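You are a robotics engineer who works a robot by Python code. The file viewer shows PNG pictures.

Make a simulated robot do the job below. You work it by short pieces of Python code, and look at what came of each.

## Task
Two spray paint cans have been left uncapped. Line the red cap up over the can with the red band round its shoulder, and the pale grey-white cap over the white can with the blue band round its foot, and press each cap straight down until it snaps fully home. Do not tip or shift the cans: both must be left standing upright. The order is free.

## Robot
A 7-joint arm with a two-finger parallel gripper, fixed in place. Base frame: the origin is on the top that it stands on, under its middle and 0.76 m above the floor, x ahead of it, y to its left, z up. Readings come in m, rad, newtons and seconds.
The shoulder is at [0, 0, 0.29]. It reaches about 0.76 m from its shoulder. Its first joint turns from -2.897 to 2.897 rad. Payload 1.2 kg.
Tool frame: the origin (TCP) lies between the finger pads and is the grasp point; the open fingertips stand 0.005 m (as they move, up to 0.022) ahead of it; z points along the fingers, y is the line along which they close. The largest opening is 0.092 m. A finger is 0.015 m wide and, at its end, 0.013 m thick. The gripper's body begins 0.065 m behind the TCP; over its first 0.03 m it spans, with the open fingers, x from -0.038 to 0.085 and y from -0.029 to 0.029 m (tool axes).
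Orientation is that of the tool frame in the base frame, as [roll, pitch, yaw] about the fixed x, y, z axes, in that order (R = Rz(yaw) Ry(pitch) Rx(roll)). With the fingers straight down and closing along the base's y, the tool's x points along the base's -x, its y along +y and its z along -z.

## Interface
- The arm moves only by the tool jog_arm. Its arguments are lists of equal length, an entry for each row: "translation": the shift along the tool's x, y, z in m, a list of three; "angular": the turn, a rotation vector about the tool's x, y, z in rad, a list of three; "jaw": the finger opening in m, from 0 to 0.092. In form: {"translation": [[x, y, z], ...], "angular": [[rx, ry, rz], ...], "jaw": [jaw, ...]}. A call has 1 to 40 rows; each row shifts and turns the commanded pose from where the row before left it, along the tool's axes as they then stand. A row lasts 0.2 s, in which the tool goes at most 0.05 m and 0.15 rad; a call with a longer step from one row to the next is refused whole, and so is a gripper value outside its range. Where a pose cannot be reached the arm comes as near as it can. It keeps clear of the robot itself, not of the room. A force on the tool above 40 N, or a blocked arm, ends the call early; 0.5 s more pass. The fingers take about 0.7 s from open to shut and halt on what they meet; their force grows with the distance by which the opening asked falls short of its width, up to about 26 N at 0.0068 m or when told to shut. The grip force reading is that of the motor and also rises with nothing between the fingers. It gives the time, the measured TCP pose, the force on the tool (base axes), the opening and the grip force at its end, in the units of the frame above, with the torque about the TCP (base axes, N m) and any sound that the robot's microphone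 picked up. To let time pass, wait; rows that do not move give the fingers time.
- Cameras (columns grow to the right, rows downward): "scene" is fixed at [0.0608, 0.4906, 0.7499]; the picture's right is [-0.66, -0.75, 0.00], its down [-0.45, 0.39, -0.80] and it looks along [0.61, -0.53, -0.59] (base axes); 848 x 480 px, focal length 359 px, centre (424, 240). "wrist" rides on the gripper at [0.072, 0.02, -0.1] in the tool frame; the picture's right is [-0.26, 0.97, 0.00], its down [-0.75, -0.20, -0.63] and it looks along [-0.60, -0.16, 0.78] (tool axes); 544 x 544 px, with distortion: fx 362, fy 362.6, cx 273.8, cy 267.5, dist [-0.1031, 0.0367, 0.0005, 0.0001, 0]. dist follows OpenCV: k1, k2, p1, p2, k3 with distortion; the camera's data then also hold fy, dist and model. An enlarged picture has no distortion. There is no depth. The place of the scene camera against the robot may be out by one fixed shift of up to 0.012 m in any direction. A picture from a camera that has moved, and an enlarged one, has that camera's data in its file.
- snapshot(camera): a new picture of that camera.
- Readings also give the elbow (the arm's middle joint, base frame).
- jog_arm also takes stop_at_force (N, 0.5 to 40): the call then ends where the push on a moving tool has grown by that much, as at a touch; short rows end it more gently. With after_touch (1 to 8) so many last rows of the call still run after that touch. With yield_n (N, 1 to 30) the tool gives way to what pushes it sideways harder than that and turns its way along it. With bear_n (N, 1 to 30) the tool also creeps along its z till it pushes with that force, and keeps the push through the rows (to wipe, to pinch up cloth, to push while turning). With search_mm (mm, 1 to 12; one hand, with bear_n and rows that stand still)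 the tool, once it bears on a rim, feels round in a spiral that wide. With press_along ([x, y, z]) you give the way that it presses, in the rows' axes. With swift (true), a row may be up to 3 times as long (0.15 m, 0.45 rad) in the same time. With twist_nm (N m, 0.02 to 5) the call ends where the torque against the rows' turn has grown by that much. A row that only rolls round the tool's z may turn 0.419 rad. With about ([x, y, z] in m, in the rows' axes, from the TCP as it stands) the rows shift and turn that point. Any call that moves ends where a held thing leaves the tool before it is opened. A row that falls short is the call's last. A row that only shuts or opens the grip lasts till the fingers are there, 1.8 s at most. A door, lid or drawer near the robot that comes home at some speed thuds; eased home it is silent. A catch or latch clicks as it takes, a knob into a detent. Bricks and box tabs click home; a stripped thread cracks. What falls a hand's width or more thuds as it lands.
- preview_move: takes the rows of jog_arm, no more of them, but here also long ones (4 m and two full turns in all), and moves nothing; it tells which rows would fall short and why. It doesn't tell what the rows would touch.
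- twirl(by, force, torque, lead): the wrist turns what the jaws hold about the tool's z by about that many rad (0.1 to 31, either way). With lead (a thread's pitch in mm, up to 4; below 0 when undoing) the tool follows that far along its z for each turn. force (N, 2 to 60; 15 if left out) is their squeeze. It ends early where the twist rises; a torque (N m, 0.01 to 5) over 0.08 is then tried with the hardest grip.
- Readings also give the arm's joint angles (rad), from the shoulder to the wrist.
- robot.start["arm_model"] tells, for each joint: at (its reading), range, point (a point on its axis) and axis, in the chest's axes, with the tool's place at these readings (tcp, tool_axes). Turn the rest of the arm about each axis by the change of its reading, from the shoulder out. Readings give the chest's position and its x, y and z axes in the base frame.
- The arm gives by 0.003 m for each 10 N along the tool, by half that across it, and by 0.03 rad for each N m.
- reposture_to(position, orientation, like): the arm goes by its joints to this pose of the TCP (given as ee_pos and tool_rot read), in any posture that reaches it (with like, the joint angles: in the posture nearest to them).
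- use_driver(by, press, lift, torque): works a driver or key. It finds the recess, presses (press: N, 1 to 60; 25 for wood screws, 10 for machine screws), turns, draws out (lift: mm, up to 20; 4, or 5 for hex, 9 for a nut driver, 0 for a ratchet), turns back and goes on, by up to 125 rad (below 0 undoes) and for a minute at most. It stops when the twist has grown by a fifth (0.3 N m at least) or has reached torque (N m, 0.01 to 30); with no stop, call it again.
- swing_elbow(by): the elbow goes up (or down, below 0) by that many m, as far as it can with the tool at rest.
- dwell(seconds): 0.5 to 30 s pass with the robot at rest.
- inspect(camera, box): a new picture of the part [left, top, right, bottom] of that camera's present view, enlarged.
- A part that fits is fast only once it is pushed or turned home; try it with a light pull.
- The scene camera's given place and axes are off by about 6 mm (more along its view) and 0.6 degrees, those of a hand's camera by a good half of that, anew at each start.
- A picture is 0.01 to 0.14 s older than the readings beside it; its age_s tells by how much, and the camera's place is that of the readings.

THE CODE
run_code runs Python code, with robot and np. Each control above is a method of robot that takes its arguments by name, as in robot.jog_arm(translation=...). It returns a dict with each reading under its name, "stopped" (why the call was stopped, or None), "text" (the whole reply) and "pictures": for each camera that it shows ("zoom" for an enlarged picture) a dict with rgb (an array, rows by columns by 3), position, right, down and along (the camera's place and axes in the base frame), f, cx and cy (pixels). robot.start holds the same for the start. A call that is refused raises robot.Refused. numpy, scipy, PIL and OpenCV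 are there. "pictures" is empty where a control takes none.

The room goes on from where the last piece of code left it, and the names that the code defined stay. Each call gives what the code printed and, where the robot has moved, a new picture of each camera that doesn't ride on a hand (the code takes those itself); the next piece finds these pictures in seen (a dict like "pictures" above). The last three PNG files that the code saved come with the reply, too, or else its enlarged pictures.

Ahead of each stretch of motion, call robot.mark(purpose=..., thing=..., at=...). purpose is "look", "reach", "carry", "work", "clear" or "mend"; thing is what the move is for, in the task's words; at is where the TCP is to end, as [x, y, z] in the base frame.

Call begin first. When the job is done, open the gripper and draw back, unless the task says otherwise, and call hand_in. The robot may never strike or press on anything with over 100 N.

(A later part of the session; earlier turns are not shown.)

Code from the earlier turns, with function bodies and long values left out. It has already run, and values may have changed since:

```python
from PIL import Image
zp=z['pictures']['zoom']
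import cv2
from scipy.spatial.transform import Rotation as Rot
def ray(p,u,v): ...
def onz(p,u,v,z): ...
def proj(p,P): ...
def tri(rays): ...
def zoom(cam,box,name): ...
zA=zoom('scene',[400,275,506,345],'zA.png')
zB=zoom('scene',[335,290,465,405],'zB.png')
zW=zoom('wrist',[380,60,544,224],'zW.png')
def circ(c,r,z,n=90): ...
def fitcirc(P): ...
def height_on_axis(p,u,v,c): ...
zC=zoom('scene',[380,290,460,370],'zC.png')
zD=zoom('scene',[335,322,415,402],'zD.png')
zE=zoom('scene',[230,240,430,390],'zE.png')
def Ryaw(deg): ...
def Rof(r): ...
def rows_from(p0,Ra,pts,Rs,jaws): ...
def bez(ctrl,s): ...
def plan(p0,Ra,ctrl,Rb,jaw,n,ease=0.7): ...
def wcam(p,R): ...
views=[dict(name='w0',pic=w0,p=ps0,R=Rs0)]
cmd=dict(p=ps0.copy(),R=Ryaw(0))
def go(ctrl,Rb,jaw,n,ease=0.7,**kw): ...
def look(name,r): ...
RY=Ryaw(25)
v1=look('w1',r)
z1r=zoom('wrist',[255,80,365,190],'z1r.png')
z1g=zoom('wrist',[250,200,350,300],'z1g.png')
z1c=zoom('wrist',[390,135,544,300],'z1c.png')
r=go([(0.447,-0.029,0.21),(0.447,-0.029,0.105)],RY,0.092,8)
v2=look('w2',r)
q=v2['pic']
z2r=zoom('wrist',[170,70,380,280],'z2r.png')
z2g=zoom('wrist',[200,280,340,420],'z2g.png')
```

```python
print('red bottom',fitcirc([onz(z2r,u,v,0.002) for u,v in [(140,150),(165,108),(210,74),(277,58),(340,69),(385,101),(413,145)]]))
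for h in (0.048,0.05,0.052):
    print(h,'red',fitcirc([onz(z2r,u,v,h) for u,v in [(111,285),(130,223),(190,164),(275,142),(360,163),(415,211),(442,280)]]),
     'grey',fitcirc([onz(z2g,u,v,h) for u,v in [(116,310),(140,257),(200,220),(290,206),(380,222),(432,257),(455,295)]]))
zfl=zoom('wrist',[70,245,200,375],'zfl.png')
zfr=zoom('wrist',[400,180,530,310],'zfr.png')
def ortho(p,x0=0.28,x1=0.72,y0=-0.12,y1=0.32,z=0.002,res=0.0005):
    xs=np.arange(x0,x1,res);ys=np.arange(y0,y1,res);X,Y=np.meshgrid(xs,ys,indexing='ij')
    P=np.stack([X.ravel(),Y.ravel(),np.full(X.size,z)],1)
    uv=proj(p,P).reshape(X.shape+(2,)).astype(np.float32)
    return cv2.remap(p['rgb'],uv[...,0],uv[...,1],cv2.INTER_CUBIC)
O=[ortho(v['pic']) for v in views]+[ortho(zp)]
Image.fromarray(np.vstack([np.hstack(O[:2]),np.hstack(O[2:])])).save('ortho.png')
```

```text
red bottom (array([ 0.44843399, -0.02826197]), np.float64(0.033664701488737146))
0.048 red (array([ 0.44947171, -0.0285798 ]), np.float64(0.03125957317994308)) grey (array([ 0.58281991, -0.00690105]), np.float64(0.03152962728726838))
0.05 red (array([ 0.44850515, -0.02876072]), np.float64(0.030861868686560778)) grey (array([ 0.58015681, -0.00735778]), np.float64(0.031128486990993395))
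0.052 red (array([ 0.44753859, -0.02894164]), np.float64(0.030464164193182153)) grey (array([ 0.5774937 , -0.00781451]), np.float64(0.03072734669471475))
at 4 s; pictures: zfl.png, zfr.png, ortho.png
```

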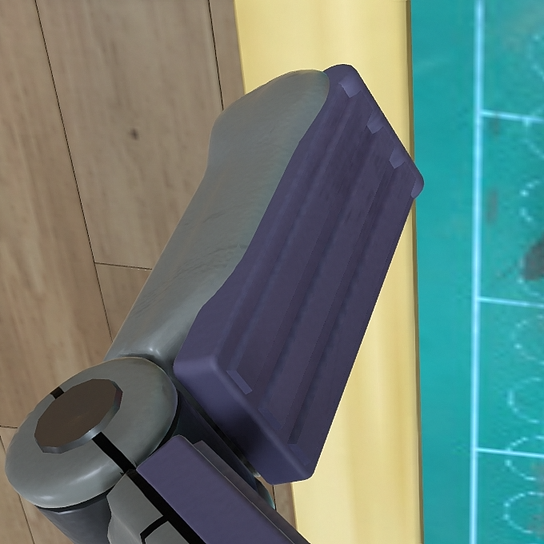

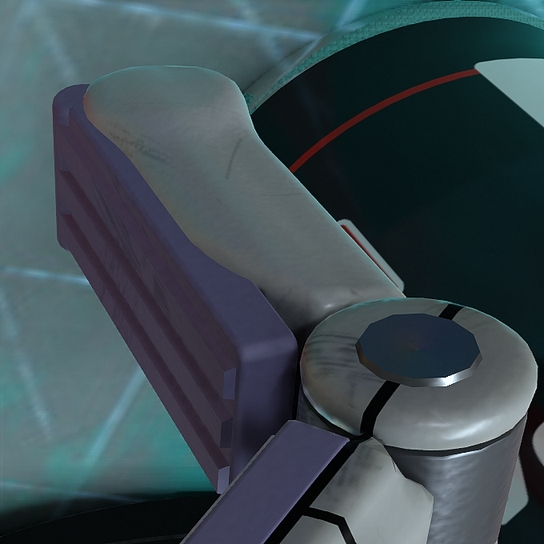

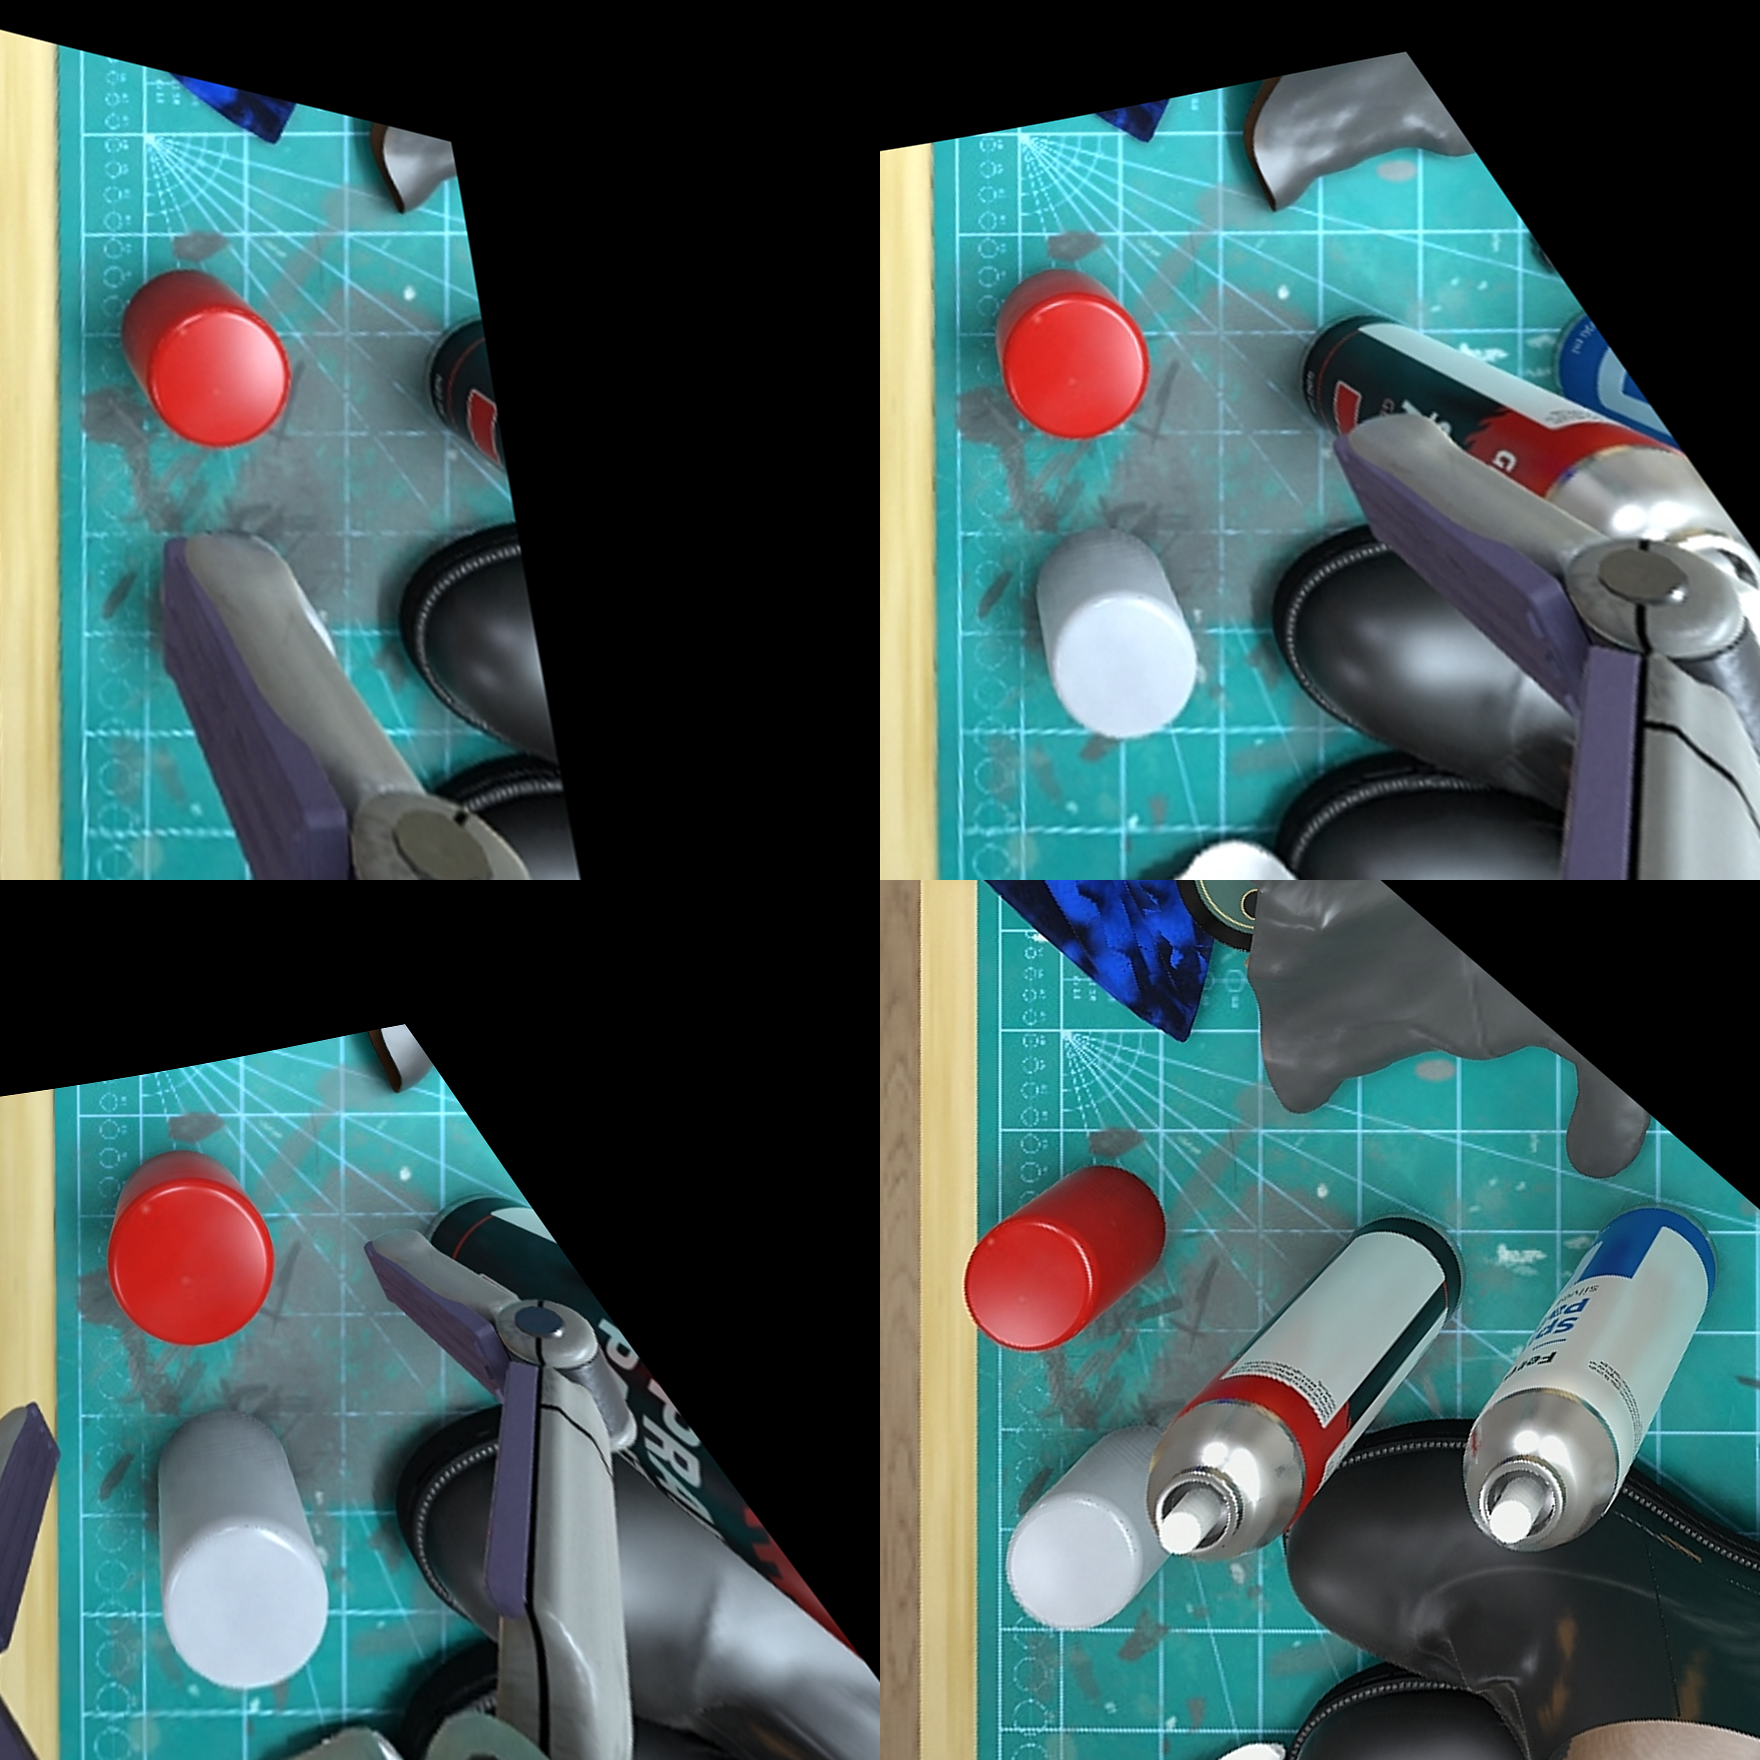

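```python
from scipy.optimize import least_squares
from scipy.ndimage import map_coordinates, gaussian_filter1d
G=dict(x0=0.3465,y0=-0.049,sx=0.05,sy=0.05,z=0.002)
def Rc(p):
    M=np.stack([p['right'],p['down'],p['along']],1);U,_,Vt=np.linalg.svd(M);return U@Vt
def withpose(p,pos,M):
    q=dict(p);q['position']=np.array(pos);q['right'],q['down'],q['along']=M[:,0],M[:,1],M[:,2];return q
def pert(p,x):return withpose(p,np.array(p['position'])+x[:3],Rot.from_rotvec(x[3:6]).as_matrix()@Rc(p))
def rays(p,uv):
    uv=np.asarray(uv,float).reshape(-1,2)
    xd=(uv[:,0]-p['cx'])/p['f'];yd=(uv[:,1]-p['cy'])/p.get('fy',p['f']);x,y=xd.copy(),yd.copy()
    if p.get('dist') is not None:
        k1,k2,p1,p2,k3=p['dist']
        for _ in range(15):
            r2=x*x+y*y;s=1+k1*r2+k2*r2*r2
            x,y=(xd-2*p1*x*y-p2*(r2+2*x*x))/s,(yd-p1*(r2+2*y*y)-2*p2*x*y)/s
    d=np.array(p['along'])+x[:,None]*np.array(p['right'])+y[:,None]*np.array(p['down'])
    return d/np.linalg.norm(d,axis=1)[:,None]
def onzs(p,uv,z):
    d=rays(p,uv);o=np.array(p['position']);return o+d*((z-o[2])/d[:,2])[:,None]
def gridpts(p,half=0.006):
    im=p['rgb'].astype(float);H,W=im.shape[:2];out=[]
    offs=np.arange(-half-0.003,half+0.003,0.0001);al=np.linspace(-0.002,0.002,9)
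    for ax in (0,1):
        for k in range(-1 if ax==0 else 0,11):
            for m in range(-1,11):
                for fr in (0.2,0.35,0.5,0.65,0.8):
                    if ax==0:c=np.array([G['x0']+k*G['sx'],G['y0']+(m+fr)*G['sy'],G['z']])
                    else:c=np.array([G['x0']+(m+fr)*G['sx'],G['y0']+k*G['sy'],G['z']])
                    dd=c-p['position']
                    if dd@p['along']/np.linalg.norm(dd)<0.55:continue
                    u=proj(p,c)[0]
                    if not(5<u[0]<W-5 and 5<u[1]<H-5):continue
                    n=np.eye(3)[ax];t=np.eye(3)[1-ax]
                    P=c+offs[:,None,None]*n+al[None,:,None]*t;uv=proj(p,P.reshape(-1,3))
                    if uv.min()<1 or uv[:,0].max()>W-2 or uv[:,1].max()>H-2:continue
                    col=np.stack([map_coordinates(im[...,i],[uv[:,1],uv[:,0]],order=1).reshape(len(offs),-1).mean(1) for i in range(3)],1)
                    e=np.r_[col[:8],col[-8:]]
                    if not((e[:,1]>e[:,0]+18).all() and (e[:,1]>75).all() and (e[:,1]>e[:,2]-22).all()):continue
                    g=col.mean(1);rr=-gaussian_filter1d(g,8,order=2)*64
                    i=30+np.argmax(rr[30:-30])
                    if rr[i]<4 or i in(30,len(rr)-31):continue
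                    others=np.r_[rr[10:max(i-18,10)],rr[i+18:-10]]
                    if len(others) and others.max()>0.35*rr[i]:continue
                    di=0.5*(rr[i-1]-rr[i+1])/(rr[i-1]-2*rr[i]+rr[i+1])
                    q=proj(p,c+(offs[i]+di*0.0001)*n)[0];out.append((q[0],q[1],ax,k))
    return np.array(out)
def gres(p,obs,g=None):
    g=g or G;X=onzs(p,obs[:,:2],g['z'])
    return np.where(obs[:,2]==0,X[:,0]-g['x0']-obs[:,3]*g['sx'],X[:,1]-g['y0']-obs[:,3]*g['sy'])
def solvegrid(p,halfs=(0.007,0.003,0.002)):
    q=pert(p,np.zeros(6))
    for half in halfs:
        obs=gridpts(q,half)
        s=least_squares(lambda x:np.r_[gres(pert(q,x),obs)/0.0002,x[:3]/0.02,x[3:]/0.05],np.zeros(6),loss='cauchy')
        q=pert(q,s.x)
    e=gres(q,obs);print('n',len(obs),'med mm',(np.median(abs(e))*1e3).round(3),'dpos mm',((q['position']-p['position'])*1e3).round(2),'drot mrad',(Rot.from_matrix(Rc(q)@Rc(p).T).as_rotvec()*1e3).round(1))
    return q,obs
for v in views:v['cal'],v['obs']=solvegrid(v['pic'])
zpc,zobs=solvegrid(pert(zp,np.array([-0.008,-0.02,0,0,0,0])))
def joint(x):
    g=dict(G,sy=0.05+x[0]);res=[]
    for i,(q,o) in enumerate([(v['cal'],v['obs']) for v in views]+[(zpc,zobs)]):res.append(gres(pert(q,x[1+6*i:7+6*i]),o,g)/0.0002)
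    return np.concatenate(res)
s=least_squares(joint,np.zeros(25),loss='cauchy');print(s.x[0],(s.x[1:].reshape(-1,6)*1e3).round(2),np.median(abs(s.fun))*0.2)
```

```text
n 164 med mm 0.105 dpos mm [-4.09  0.97 -1.63] drot mrad [-3.3 -7.1 -5.9]
n 254 med mm 0.102 dpos mm [-3.46  0.34 -1.46] drot mrad [ 3.3 -8.4 -6.3]
n 137 med mm 0.091 dpos mm [-1.68  0.08 -1.04] drot mrad [ 2.6 -4.5 -5.5]
n 287 med mm 0.043 dpos mm [ 2.01 10.69 -1.56] drot mrad [-10.5   3.5  -2.1]
5.685405179603231e-05 [[ 0.2  -0.4   0.23  0.72  0.56  0.27]
 [ 0.06 -0.27  0.11  0.84  0.28  0.11]
 [ 0.01 -0.01  0.12  0.32  0.29 -0.04]
 [ 0.59  1.3   0.72 -0.82  1.   -0.46]] 0.07304181714701263
at 4 s; pictures: none, as the robot has not moved
```

```python
camR0=Rot.from_matrix([v['R'].T@Rc(v['pic']) for v in views]).mean().as_matrix();camt0=np.array([0.072,0.02,-0.1])
print(camR0.round(4), np.mean([v['R'].T@(v['pic']['position']-v['p']) for v in views],0))
padL=np.array([(351,63),(426,186),(216,362),(313,480),(79,414)]);padR=np.array([(54,97),(57,247),(240,358),(228,497),(419,346)])
def handeye(pr=True):
    def f(x):
        ct=camt0+x[:3];cR=Rot.from_rotvec(x[3:6]).as_matrix()@camR0
        Rm=Rot.from_rotvec([0,0,x[9]]).as_matrix();c0=np.array([0.47,0.1,0]);res=[x[:3]/0.003,x[3:6]/0.005,[x[8]/0.002]]
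        for v in views:
            pc=Rm@(v['cal']['position']-c0)*(1+x[10])+c0+x[6:9];M=Rm@Rc(v['cal'])
            Rt=Rot.from_matrix([v['R'],Rc(v['pic'])@camR0.T]).mean().as_matrix()
            res+=[(pc-Rt@ct-v['p'])/0.0007,(pc-Rt@(ct-camt0-x[11:14])-v['pic']['position'])/0.0007,Rot.from_matrix(M@(Rt@cR).T).as_rotvec()/0.002]
        res+=[[x[10]/0.005],x[11:14]/0.001]
        hw,zt,zb,xp,yp,zq=x[14:20]
        for z_,uv,sg in((zfl,padL,-1),(zfr,padR,1)):
            P=np.array([(hw,sg*.046,zt),(-hw,sg*.046,zt),(hw,sg*.046,zb),(-hw,sg*.046,zb),(xp,sg*yp,zq)])
            res.append(((proj(withpose(z_,ct,cR),P)-uv)/np.array([5,5,5,5,2])[:,None]).ravel())
        res.append([(zt-0.005)/0.002])
        return np.concatenate(res)
    x0=np.zeros(20);x0[14:]=[0.0075,0.005,-0.03,0.008,0.055,-0.03]
    s=least_squares(f,x0);x=s.x;sd=np.sqrt(np.diag(np.linalg.inv(s.jac.T@s.jac)))
    if pr:print((x*1e3).round(1),'\n',(sd*1e3).round(1),'rms',np.sqrt((s.fun**2).mean()))
    return x
HE=handeye()
def m2b(P):
    c0=np.array([0.47,0.1,0]);return Rot.from_rotvec([0,0,HE[9]]).apply(np.array(P)-c0)*(1+HE[10])+c0+HE[6:9]
def cal(z,v):return withpose(z,v['cal']['position'],Rc(v['cal']))
def calS(z):return withpose(z,zpc['position'],Rc(zpc))
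for q,uv in((cal(z2r,v2),[(140,150),(165,108),(210,74),(277,58),(340,69),(385,101),(413,145)]),(cal(z1r,v1),[(91,222),(107,162),(150,108),(200,77),(260,66),(320,79),(370,116),(398,160)]),(calS(zA),[(453,365),(465,393),(495,417),(540,428),(585,418),(610,398),(620,375)])):
    c,r_=fitcirc(onzs(q,uv,0.002));print(c,r_,m2b([*c,0.002]))
```

```text
[[-2.605e-01 -7.540e-01 -6.030e-01]
 [ 9.655e-01 -2.037e-01 -1.624e-01]
 [-4.000e-04 -6.245e-01  7.811e-01]] [ 0.07330017  0.01873263 -0.10020197]
[ -0.7  -3.3   2.   -0.4  -6.6   3.7   4.7  -1.7  -0.8   3.1   0.    0.7
  -0.9  -0.1   7.1   3.4 -30.7   8.6  54.9 -34.5] 
 [0.3 0.2 1.3 1.1 1.1 1.8 0.6 0.6 1.4 2.  2.1 0.5 0.5 0.5 0.2 1.3 1.3 0.6
 0.5 1.5] rms 1.0585267848978688
[ 0.44743349 -0.02813293] 0.03352533273284998 [ 0.45252762 -0.0298635   0.00124329]
[ 0.44683505 -0.02832818] 0.03258601944157697 [ 0.45192976 -0.03006063  0.00124329]
[ 0.44563119 -0.02850627] 0.0323025181964636 [ 0.45072641 -0.0302425   0.00124329]
at 4 s; pictures: none, as the robot has not moved
```

```python
robot.mark(purpose='reach',thing='red cap',at=[0.4515,-0.030,0.040])
tgt=np.array([0.4513,-0.0298,0.040])
rows,pts=plan(cmd['p'],cmd['R'],[(tgt[0],tgt[1],0.085),tgt],RY,0.092,5)
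rows['jaw']=[0.092,0.088,0.084,0.084,0.084]
rows['translation']+=[[0,0,0]]*2;rows['angular']+=[[0,0,0]]*2;rows['jaw']+=[0.076,0.054]
r=robot.jog_arm(**rows);cmd['p']=tgt.copy();print(r['text'],r['stopped'])
v3=look('w3',r)
z3s=zoom('scene',[410,250,530,350],'z3s.png')
z3r=zoom('wrist',[130,100,420,390],'z3r.png')
```

```text
t: 6.4
ee_pos: [0.4529, -0.0285, 0.0389]
tool_rot: [-3.141, -0.002, -2.707]
ft_force: [-1.0, -0.3, 0.1]
mean force: [-0.35, -0.1, 0.5]
moment: [-0.03, -0.01, -0.03]
width: 0.0661
finger_force: 25.5
joint angles: [0.035, 0.991, -0.058, 1.459, -0.059, 0.693, -0.463]
elbow: [0.2587, -0.0118, 0.4246]
joints allow a turn about the tool's z of: [4.363, -3.316]
chest position: [-0.0, 0.0003, 0.2907]
chest axes: [[1.0, 0.0, 0.0], [0.0, 1.0, 0.0], [0.0, 0.0, 1.0]] None
w3 camt [ 0.0717  0.0176 -0.1003]
at 6 s; pictures: scene, w3.png, z3s.png, z3r.png
```

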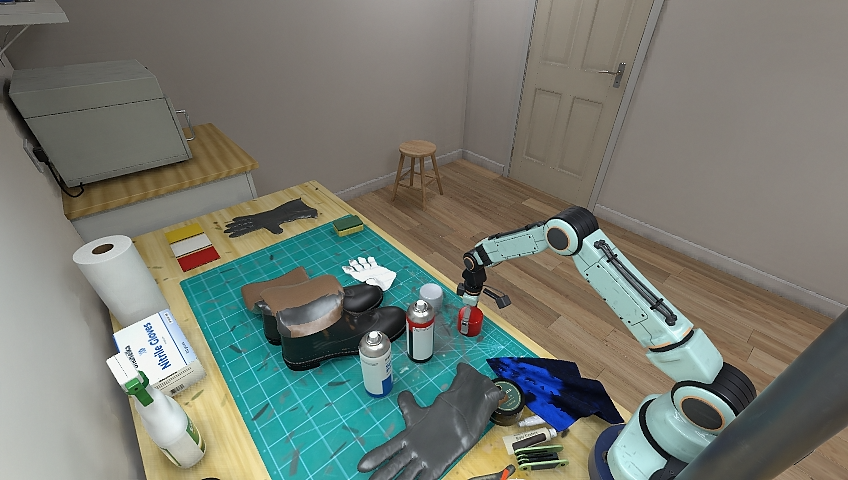

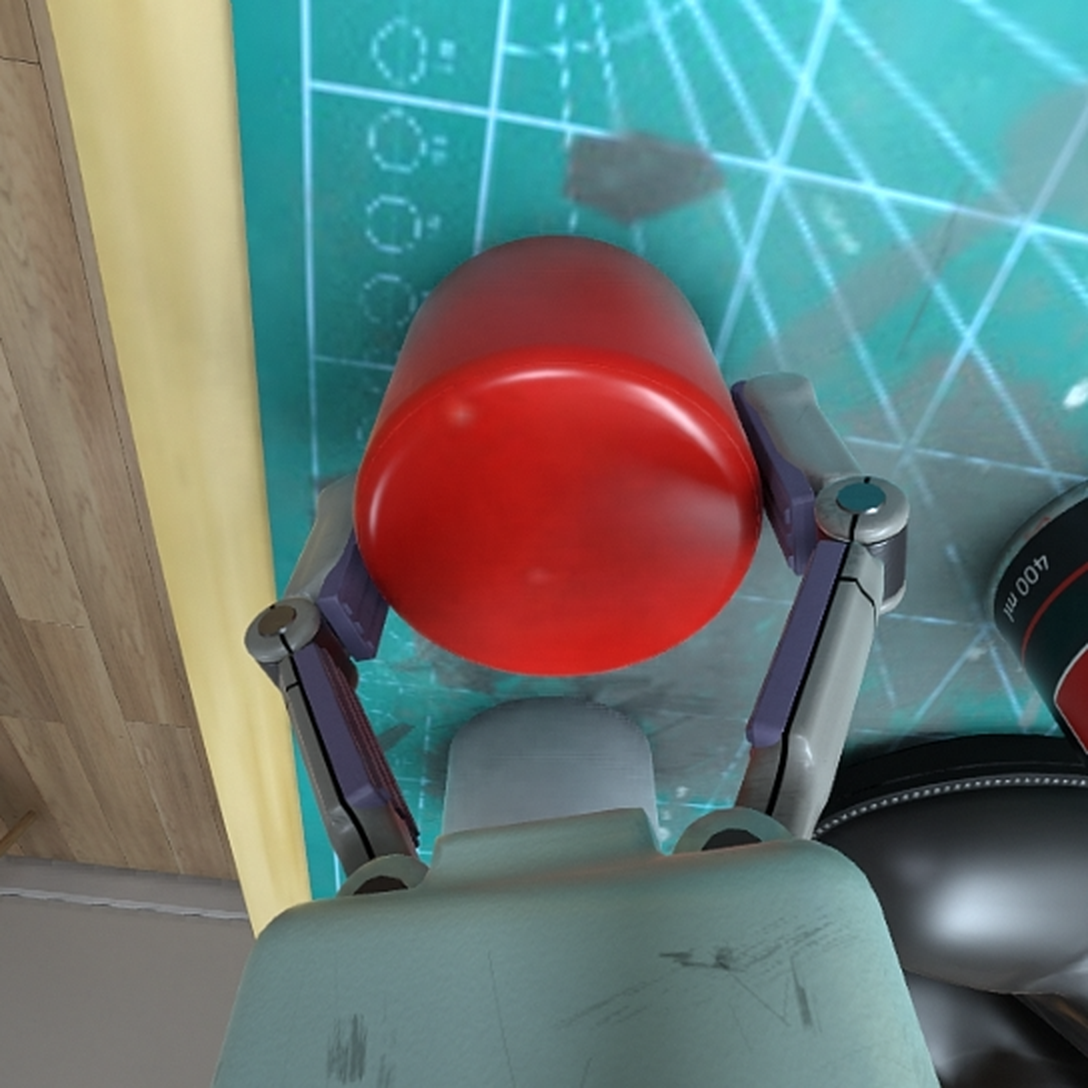

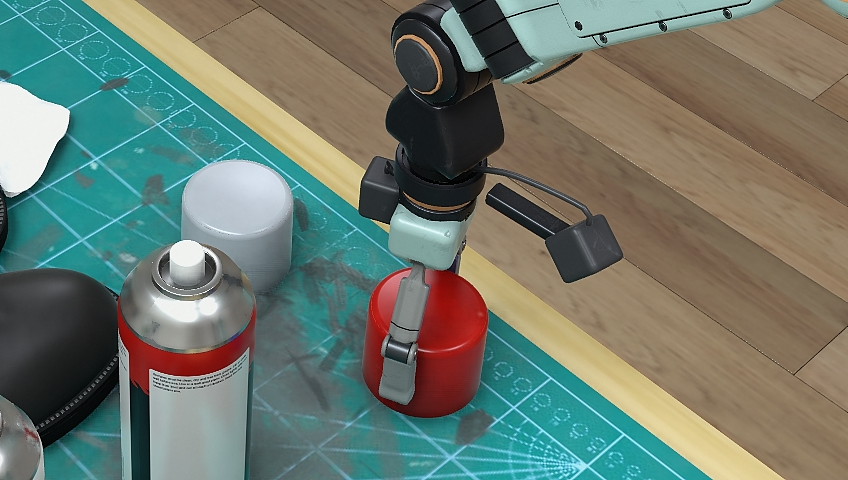

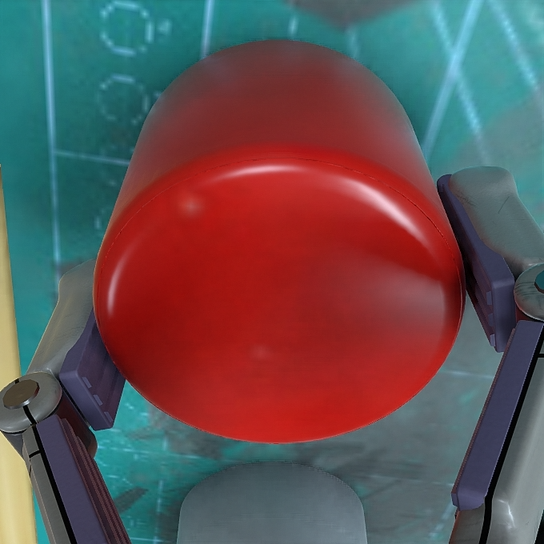

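```python
G['sy']=0.05006
for v in views:v['cal'],v['obs']=solvegrid(v['pic'])
zS=zoom('scene',[250,240,540,450],'zS.png')
zpc,zobs=solvegrid(zpc);zSc,zSobs=solvegrid(calS(zS),(0.003,0.002))
zBc=calS(zB);zBobs=gridpts(zBc,0.002);zEobs=gridpts(calS(zE),0.003)
sets=[(zp,zobs),(zS,zSobs),(zB,zBobs),(zE,zEobs)]
s=least_squares(lambda x:np.concatenate([gres(pert(calS(z_),x),o)/0.0002 for z_,o in sets]),np.zeros(6),loss='cauchy')
print((s.x*1e3).round(2),np.median(abs(s.fun))*0.2,len(s.fun));zpc=pert(zpc,s.x)
HE=handeye()
print('redcan bottom',fitcirc(onzs(calS(zC),[(350,405),(365,430),(395,444),(425,448),(460,442),(490,421),(503,395)],0.002)))
print('whitecan bottom',fitcirc(onzs(calS(zD),[(366,412),(385,443),(415,459),(450,463),(490,452),(520,428),(533,398)],0.002)))
print('redcan bottom w1',fitcirc(onzs(cal(z1c,v1),[(70,190),(68,150),(85,105),(125,66),(175,46),(215,43)],0.002)))
for h in (0.142,0.146,0.15):
    print(h,fitcirc(onzs(calS(zA),[(105,265),(120,298),(150,321),(200,333),(250,322),(285,297),(299,265)],h)),
     fitcirc(onzs(cal(z1c,v1),[(322,326),(355,302),(400,287),(440,284),(485,291),(520,311)],h)),
     fitcirc(onzs(calS(zD),[(328,165),(345,192),(375,210),(415,216),(460,206),(495,181),(517,145)],h)))
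```

```text
n 166 med mm 0.106 dpos mm [-3.87  0.66 -1.22] drot mrad [-2.9 -6.4 -5.7]
n 253 med mm 0.094 dpos mm [-3.38  0.05 -1.34] drot mrad [ 4.2 -8.1 -6.1]
n 137 med mm 0.066 dpos mm [-1.66  0.07 -0.91] drot mrad [ 2.9 -4.1 -5.5]
n 48 med mm 0.052 dpos mm [-4.12 -0.16 -1.53] drot mrad [ 1.7 -5.3 -4.5]
n 286 med mm 0.057 dpos mm [0.62 1.38 0.75] drot mrad [-0.9  1.  -0.5]
n 529 med mm 0.043 dpos mm [-0.16 -0.3   0.7 ] drot mrad [0.5 0.5 0.1]
[-0.21 -0.17  0.46  0.26  0.16  0.24] 0.08911148593773732 1329
[ -0.7  -3.3   1.9  -0.4  -6.3   3.9   4.7  -1.3  -0.8   2.4  -0.4   0.5
  -1.2  -0.2   7.1   3.4 -30.7   8.5  54.9 -34.4] 
 [0.3 0.2 1.3 0.9 1.  1.7 0.6 0.5 1.3 1.9 1.7 0.4 0.4 0.4 0.2 1.3 1.3 0.6
 0.5 1.5] rms 1.0186740120969073
redcan bottom (array([0.46948095, 0.12242886]), np.float64(0.03309271854361819))
whitecan bottom (array([0.46319389, 0.24894882]), np.float64(0.03257744271103788))
redcan bottom w1 (array([0.47083122, 0.12351208]), np.float64(0.033677374898946504))
0.142 (array([0.47310796, 0.11851397]), np.float64(0.03179469178503941)) (array([0.4705411 , 0.12527122]), np.float64(0.029929730248571304)) (array([0.46879206, 0.24632972]), np.float64(0.032921393013369916))
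0.146 (array([0.47035669, 0.12091036]), np.float64(0.031585363712823174)) (array([0.46816089, 0.12152228]), np.float64(0.029378424929106715)) (array([0.46606921, 0.2478846 ]), np.float64(0.03270464703008677))
0.15 (array([0.46760542, 0.12330674]), np.float64(0.03137603564060263)) (array([0.46578067, 0.11777334]), np.float64(0.02882711960964663)) (array([0.46334635, 0.24943948]), np.float64(0.032487901046793936))
at 6 s; pictures: zS.png
```

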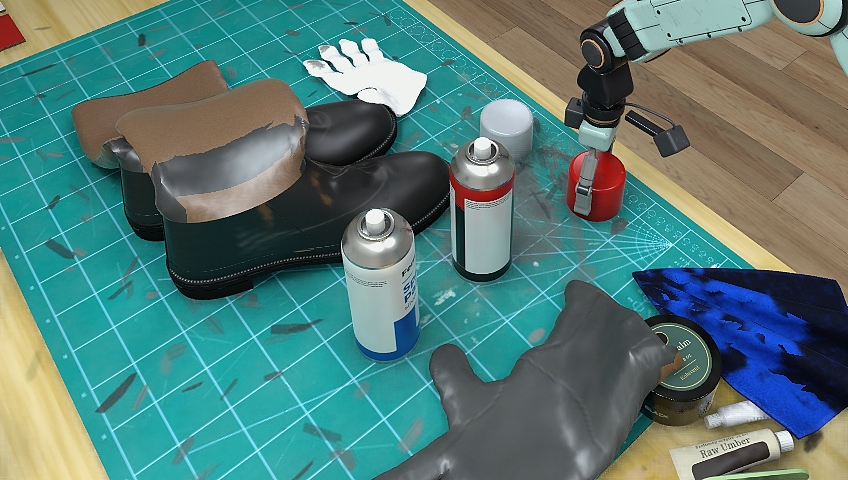

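```python
ctrl=[(0.4513,-0.0298,0.22),(0.4513,-0.0298,0.28),(0.4744,0.1212,0.235)]
rows,pts=plan(cmd['p'],cmd['R'],ctrl,RY,0.054,13)
print(np.c_[np.linalg.norm(pts[:,:2]-[0.4744,0.1212],axis=1),pts[:,2]-0.038].round(3))
d=np.linalg.norm(pts[:,:2]-[0.4744,0.1212],axis=1);assert (pts[d<0.10,2]-0.038>0.185).all()
robot.mark(purpose='carry',thing='red cap',at=[0.4744,0.1212,0.235])
r=go(ctrl,RY,0.054,13)
v4=look('w4',r)
z4s=zoom('scene',[375,255,475,370],'z4s.png')
z4w=zoom('wrist',[170,20,390,240],'z4w.png')
```

```text
[[0.153 0.013]
 [0.153 0.032]
 [0.153 0.056]
 [0.152 0.084]
 [0.15  0.116]
 [0.146 0.149]
 [0.135 0.181]
 [0.112 0.205]
 [0.081 0.211]
 [0.053 0.209]
 [0.029 0.205]
 [0.011 0.2  ]
 [0.    0.197]]
t: 9.5
ee_pos: [0.4748, 0.1187, 0.2352]
tool_rot: [-3.141, -0.003, -2.707]
ft_force: [0.0, -0.8, -0.5]
moment: [0.01, 0.02, 0.04]
width: 0.065
finger_force: 24.8
joint angles: [-0.239, 0.764, 0.026, 1.093, 0.068, 1.288, -0.244]
elbow: [0.2154, 0.0542, 0.4773]
joints allow a turn about the tool's z of: [4.363, -4.014]
chest position: [-0.0, 0.0003, 0.2907]
chest axes: [[1.0, 0.0, 0.0], [0.0, 1.0, 0.0], [0.0, 0.0, 1.0]]
stopped None cmd [0.4744 0.1212 0.235 ] pics []
w4 camt [ 0.0737  0.0191 -0.1003]
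at 9 s; pictures: scene, w4.png, z4s.png, z4w.png
```

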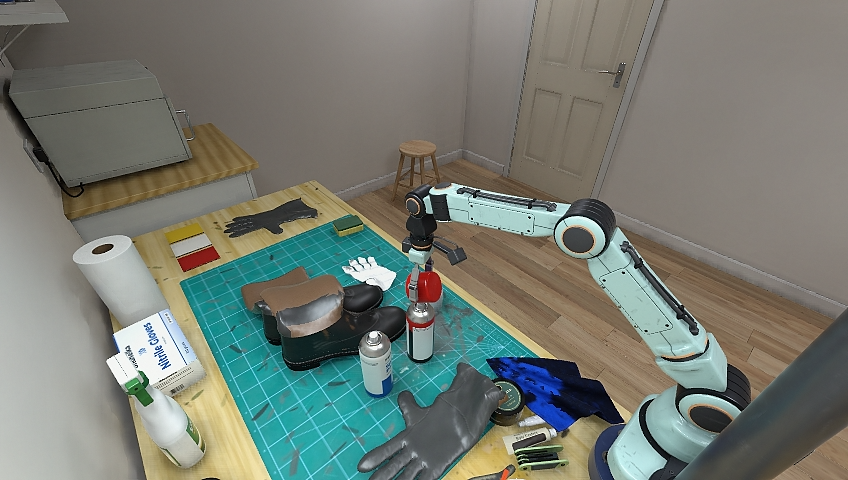

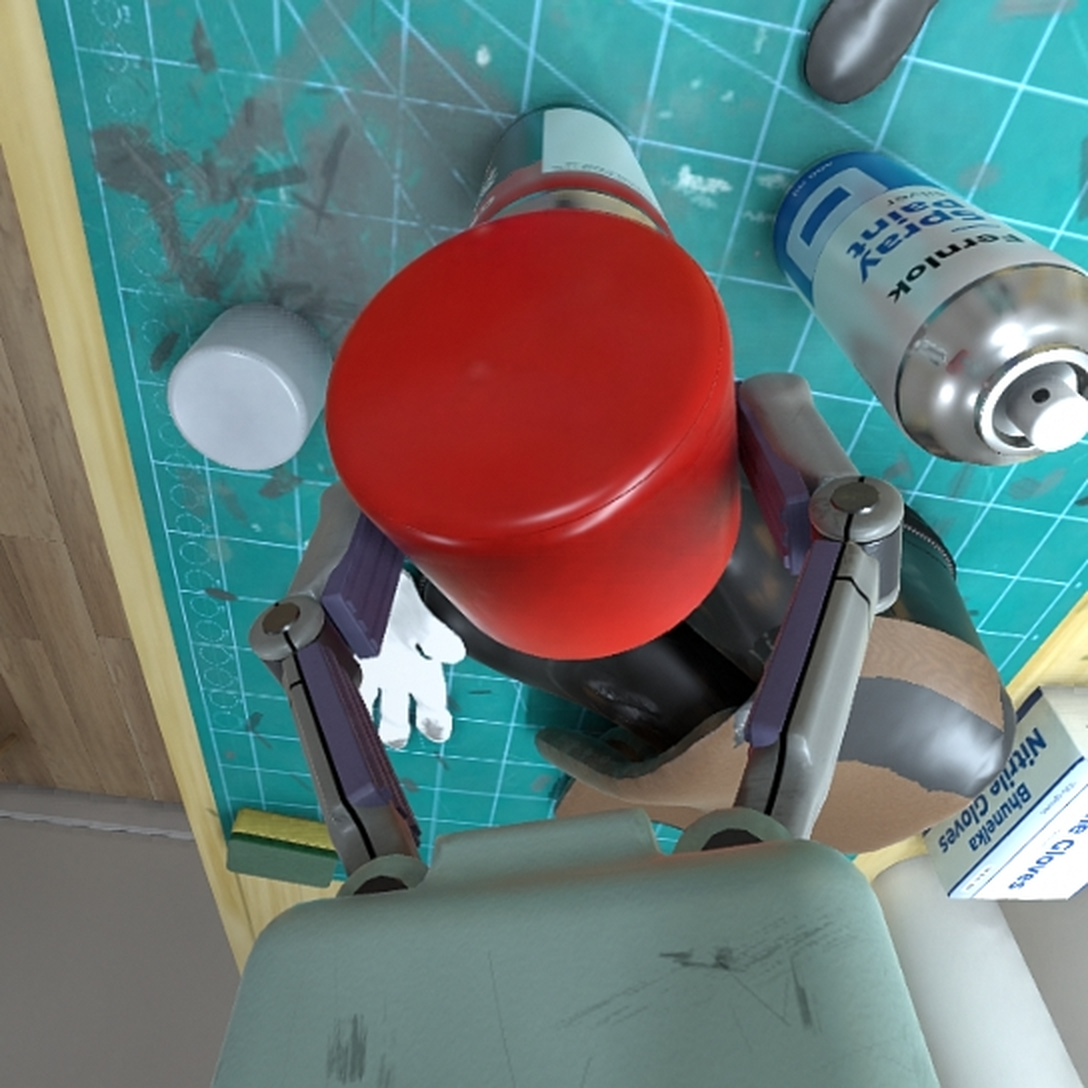

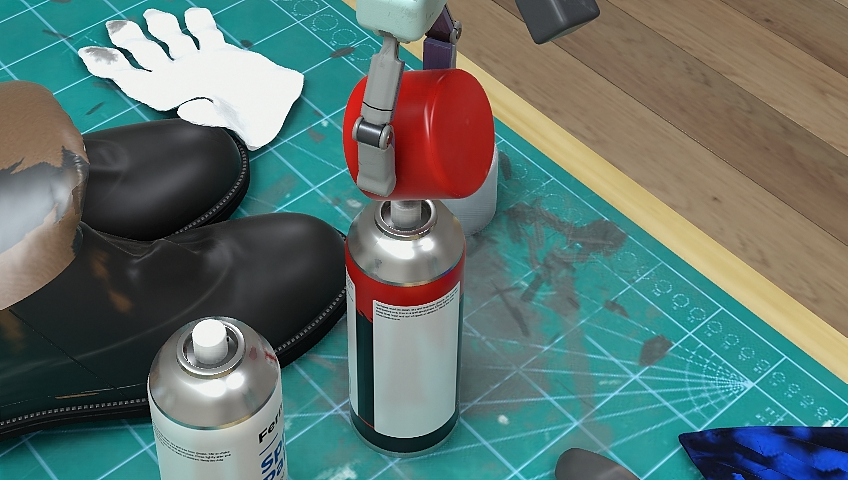

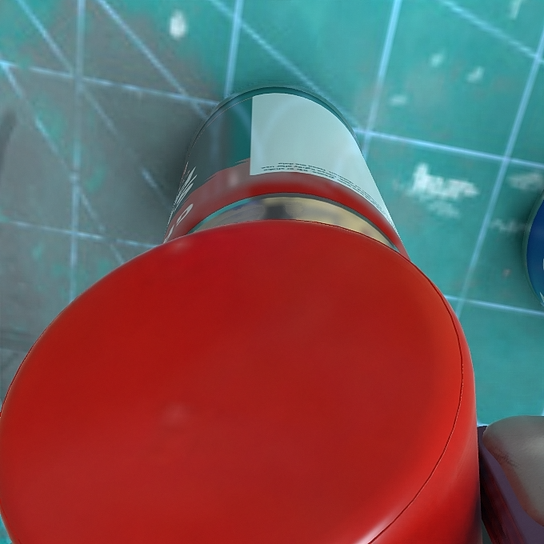

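```python
v4['cal'],v4['obs']=solvegrid(v4['pic'])
z4a=zoom('scene',[385,252,465,332],'z4a.png')
z4b=zoom('wrist',[130,80,410,360],'z4b.png')
zC2=zoom('scene',[380,290,460,370],'zC2.png')
Image.fromarray(((zC2['rgb'].astype(int)+zC['rgb'])//2).astype(np.uint8)).save('zC2.png')
s2=robot.snapshot(camera='wrist');print(s2['text'],np.abs(s2['pictures']['wrist']['rgb'].astype(int)-v4['pic']['rgb']).mean())
```

```text
n 237 med mm 0.076 dpos mm [-1.87 -0.93 -0.42] drot mrad [ 2.2 -3.6 -4.9]
taken 9.279926515643021
at 9 s; pictures: z4a.png, z4b.png, zC2.png
```

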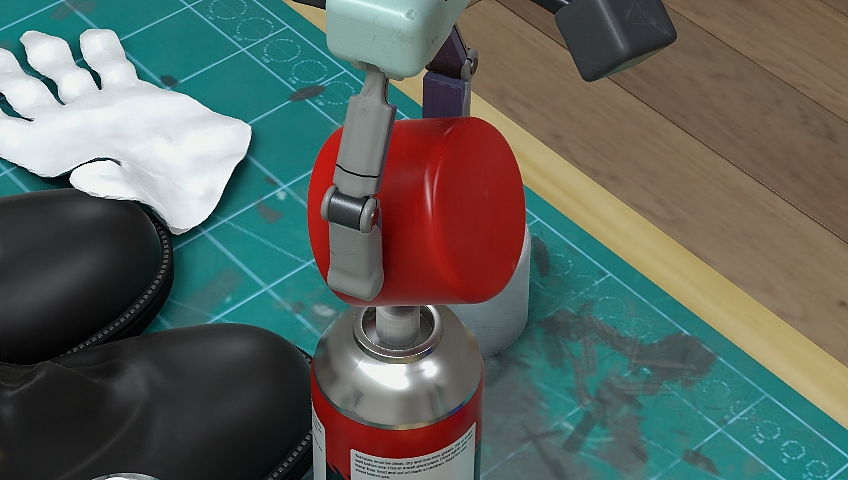

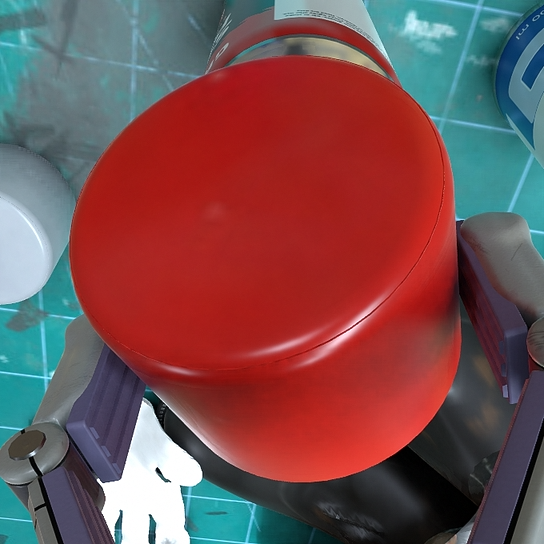

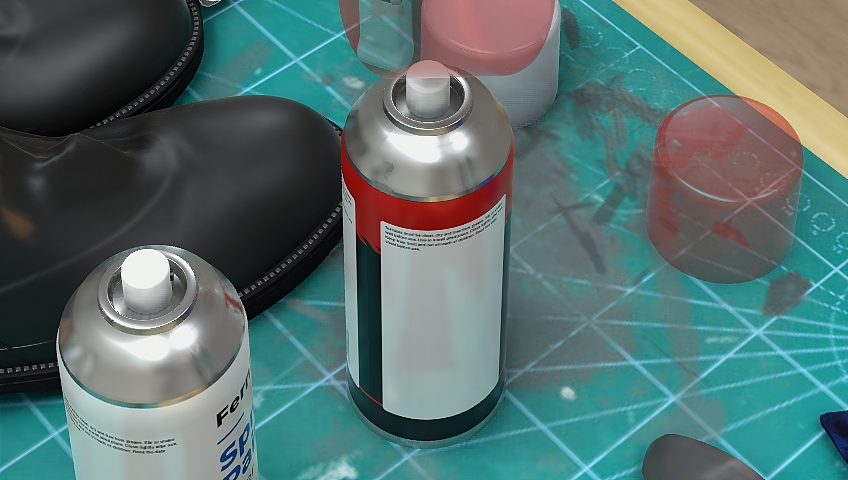

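```python
from scipy.spatial import ConvexHull
def redness(rgb):
    a=rgb.astype(float);return (a[...,0]-np.maximum(a[...,1],a[...,2]))
def cap_pts(c,rv,sh,n=96):
    rb,rt,h,fl=sh;prof=[(rb,0)]+[(rt-fl+fl*np.cos(t),h-fl+fl*np.sin(t)) for t in np.linspace(0,np.pi/2,6)]
    a=np.linspace(0,2*np.pi,n,endpoint=False)
    P=np.concatenate([np.stack([r_*np.cos(a),r_*np.sin(a),np.full(n,z_)],1) for r_,z_ in prof])
    return Rot.from_rotvec(rv).apply(P)+c
def hulldist(p,P,uv):
    e=ConvexHull(proj(p,P)).equations;return (uv@e[:,:2].T+e[:,2]).max(1)
def hull_edges(p,P,half=10,step=8,thr=6,mode='rgb'):
    u=proj(p,P);H=u[ConvexHull(u).vertices];H=np.r_[H,H[:1]];L=np.r_[0,np.cumsum(np.linalg.norm(np.diff(H,axis=0),axis=1))]
    at=lambda s:np.array([np.interp(s%L[-1],L,H[:,0]),np.interp(s%L[-1],L,H[:,1])])
    im=p['rgb'].astype(float);out=[];offs=np.arange(-half-4,half+4.01,0.5)
    for s in np.arange(0,L[-1],step):
        c=at(s);t=at(s+4)-at(s-4);t/=np.linalg.norm(t);n=np.array([t[1],-t[0]])
        if n@(c-u.mean(0))<0:n=-n
        Q=(c+offs[:,None,None]*n+np.arange(-2,3)[None,:,None]*t).reshape(-1,2)
        if Q.min()<0 or Q[:,0].max()>im.shape[1]-1 or Q[:,1].max()>im.shape[0]-1:continue
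        col=np.stack([map_coordinates(im[...,i],[Q[:,1],Q[:,0]],order=1).reshape(len(offs),-1).mean(1) for i in range(3)],1)
        dg=gaussian_filter1d(col,2,axis=0,order=1)*2
        g=np.linalg.norm(dg,axis=1) if mode=='rgb' else -(dg[:,0]-0.5*dg[:,1]-0.5*dg[:,2])
        i=8+np.argmax(g[8:-8])
        if g[i]<thr or i in(8,len(g)-9):continue
        di=0.5*(g[i-1]-g[i+1])/(g[i-1]-2*g[i]+g[i+1]);out.append(c+(offs[i]+di*0.5)*n)
    return np.array(out)
def draw(p,Ps,name,pts=None):
    im=p['rgb'].copy()
    for P in Ps:
        u=proj(p,P);H=u[ConvexHull(u).vertices];cv2.polylines(im,[(H*16).astype(np.int32)],True,(255,255,0),1,cv2.LINE_AA,4)
    if pts is not None:
        for q in pts:cv2.circle(im,tuple((q*16).astype(int)),24,(0,0,255),-1,cv2.LINE_AA,4)
    Image.fromarray(im).save(name)
def fit(pics,model,x0,halfs=(14,6,4),mode='red',prior=None,thr=6):
    x=np.array(x0,float)
    for half in halfs:
        E=[hull_edges(p,model(x),half,mode=mode,thr=thr) for p in pics]
        s=least_squares(lambda x:np.concatenate([hulldist(p,model(x),e) for p,e in zip(pics,E)]+([prior(x)] if prior else [])),x,loss='cauchy',f_scale=half/6,x_scale=0.001,diff_step=None)
        x=s.x
    print('fit',(x*1e3).round(2),'med px',[np.median(abs(hulldist(p,model(x),e))).round(2) for p,e in zip(pics,E)],[len(e) for e in E])
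    return x,E
pics=[cal(z1r,v1),cal(z2r,v2),calS(zA),cal(zW,views[0])]
xs,E=fit(pics,lambda x:cap_pts([x[0],x[1],0.002],[0,0,0],x[2:]),[0.4465,-0.0283,0.033,0.0325,0.05,0.004])
SH=xs[2:]
x3,E=fit([cal(z3r,v3),calS(z3s)],lambda x:cap_pts(x[:3],[x[3],x[4],0],SH),[xs[0],xs[1],0.002,0,0])
HE=handeye()
def tcp_m(v):
    ct=camt0+HE[:3];cR=Rot.from_rotvec(HE[3:6]).as_matrix()@camR0;R=Rc(v['cal'])@cR.T;return v['cal']['position']-R@ct,R
p3,R3=tcp_m(v3);print('tcp3',p3,'cap bottom in tool',R3.T@(x3[:3]-p3),'axis',R3.T@Rot.from_rotvec([x3[3],x3[4],0]).apply([0,0,1]))
p4,R4=tcp_m(v4);print('tcp4',p4)
man=[np.array([(70,250),(90,170),(150,103),(220,67),(290,56),(370,71),(430,115),(452,180),(461,335),(440,405),(380,461),(300,483),(230,466),(175,417),(105,343)],float),
np.array([(308,205),(318,155),(340,127),(420,119),(470,117),(505,142),(525,205),(515,268),(485,300),(420,305),(320,270)],float)]
ax=R4@np.array([np.sin(1.1),0,-np.cos(1.1)]);rv0=np.cross([0,0,1],ax);rv0*=1.1/np.linalg.norm(rv0)
m=lambda x:cap_pts(x[:3],[x[3],x[4],0],SH)
pics=[cal(z4b,v4),calS(z4a)]
s=least_squares(lambda x:np.concatenate([hulldist(p,m(x),e) for p,e in zip(pics,man)]),np.r_[p4-ax*0.02,rv0[:2]])
x4,E=fit(pics,m,s.x)
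a4=Rot.from_rotvec([x4[3],x4[4],0]).apply([0,0,1])
print('cap bottom in tool',R4.T@(x4[:3]-p4),'axis',R4.T@a4,np.degrees(np.arccos(a4[2])),'top in tool',R4.T@(x4[:3]+a4*SH[2]-p4),'lowest',m(x4)[:,2].min())
draw(pics[0],[m(x4)],'f0.png',E[0]);draw(pics[1],[m(x4)],'f1.png',E[1])
```

```text
fit [446.35 -28.79  32.33  31.94  51.14   3.75] med px [np.float64(0.33), np.float64(0.34), np.float64(0.82), np.float64(0.42)] [154, 146, 81, 85]
fit [ 4.4665e+02 -2.9590e+01  1.8700e+00 -1.4000e-01 -1.7600e+00] med px [np.float64(0.27), np.float64(0.33)] [152, 55]
[ -0.7  -3.3   1.7  -0.4  -6.    3.1   4.7  -0.8  -1.    3.2   0.7   0.7
  -1.2  -0.2   7.1   3.2 -30.9   8.5  54.9 -34.6] 
 [0.2 0.2 1.3 0.8 0.9 1.5 0.5 0.4 1.3 1.5 1.4 0.4 0.4 0.4 0.2 1.3 1.3 0.7
 0.5 1.4] rms 1.01164737643381
tcp3 [ 0.44818724 -0.02835358  0.03942232] cap bottom in tool [ 0.00185776 -0.0003579   0.03755694] axis [ 0.00308554 -0.00222898 -0.99999276]
tcp4 [0.4697403  0.11866895 0.23678583]
fit [  486.08   125.94   214.21   492.18 -1046.04] med px [np.float64(0.35), np.float64(0.4)] [158, 81]
cap bottom in tool [-0.01796123 -0.0001921   0.02251292] axis [ 0.91652684 -0.0080539  -0.39989208] 66.23664370186334 top in tool [ 0.02890597 -0.00060394  0.00206418] lowest 0.18463256780805545
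at 9 s; pictures: f0.png, f1.png
```

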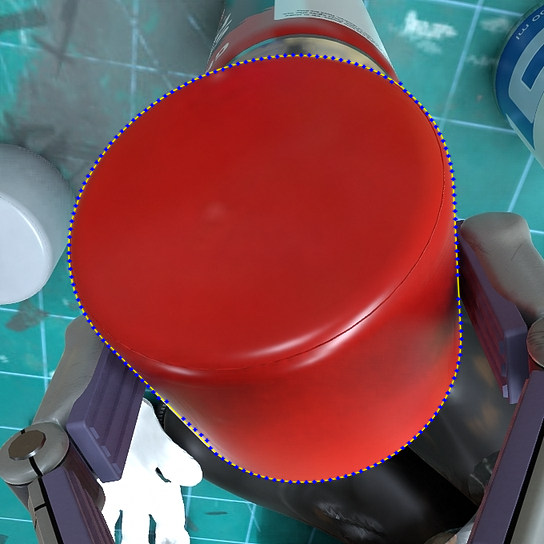

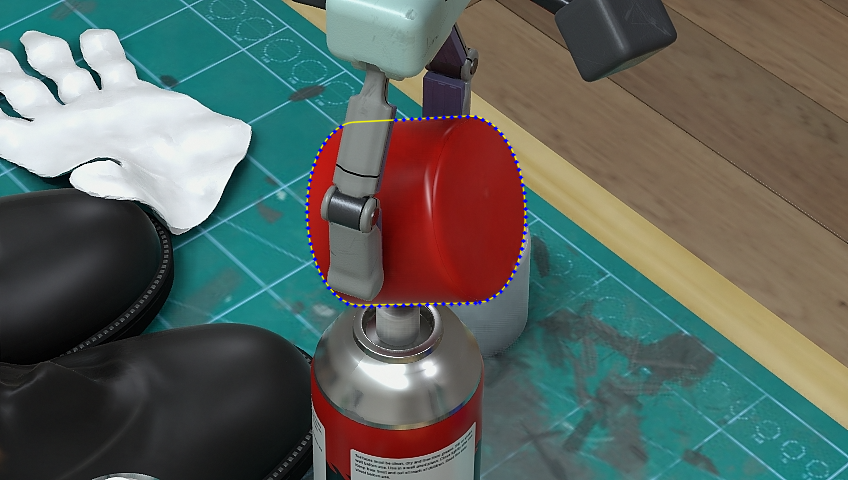

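```python
zl=zoom('wrist',[110,225,230,345],'zl.png')
zr=zoom('wrist',[345,175,465,295],'zr.png')
zs=zoom('scene',[400,262,448,310],'zs.png')
ct=camt0+HE[:3];cR=Rot.from_rotvec(HE[3:6]).as_matrix()@camR0
def onx(z_,uv,x):
    q=withpose(z_,ct,cR);d=rays(q,uv);return (ct+d*((np.array(x)-ct[0])/d[:,0])[:,None])*1e3
print(onx(zfl,padL,[.0071,-.0071,.0071,-.0071,.0085]).round(1),onx(zfr,padR,[.0071,-.0071,.0071,-.0071,.0085]).round(1))
e=hull_edges(cal(z4w,v4),m(x4),6,mode='red');print(np.median(abs(hulldist(cal(z4w,v4),m(x4),e))))
e=hull_edges(v4['cal'],m(x4),6,mode='red');print(np.median(abs(hulldist(v4['cal'],m(x4),e))))
```

```text
[[  7.1 -45.9   3.7]
 [ -7.1 -44.9   2. ]
 [  7.1 -46.5 -31. ]
 [ -7.1 -46.4 -31. ]
 [  8.5 -54.8 -34.9]] [[  7.1  45.4   3.3]
 [ -7.1  44.9   2. ]
 [  7.1  46.4 -31. ]
 [ -7.1  47.  -29.5]
 [  8.5  55.  -34.4]]
0.5300704345995939
0.22510846961462505
at 9 s; pictures: zl.png, zr.png, zs.png
```

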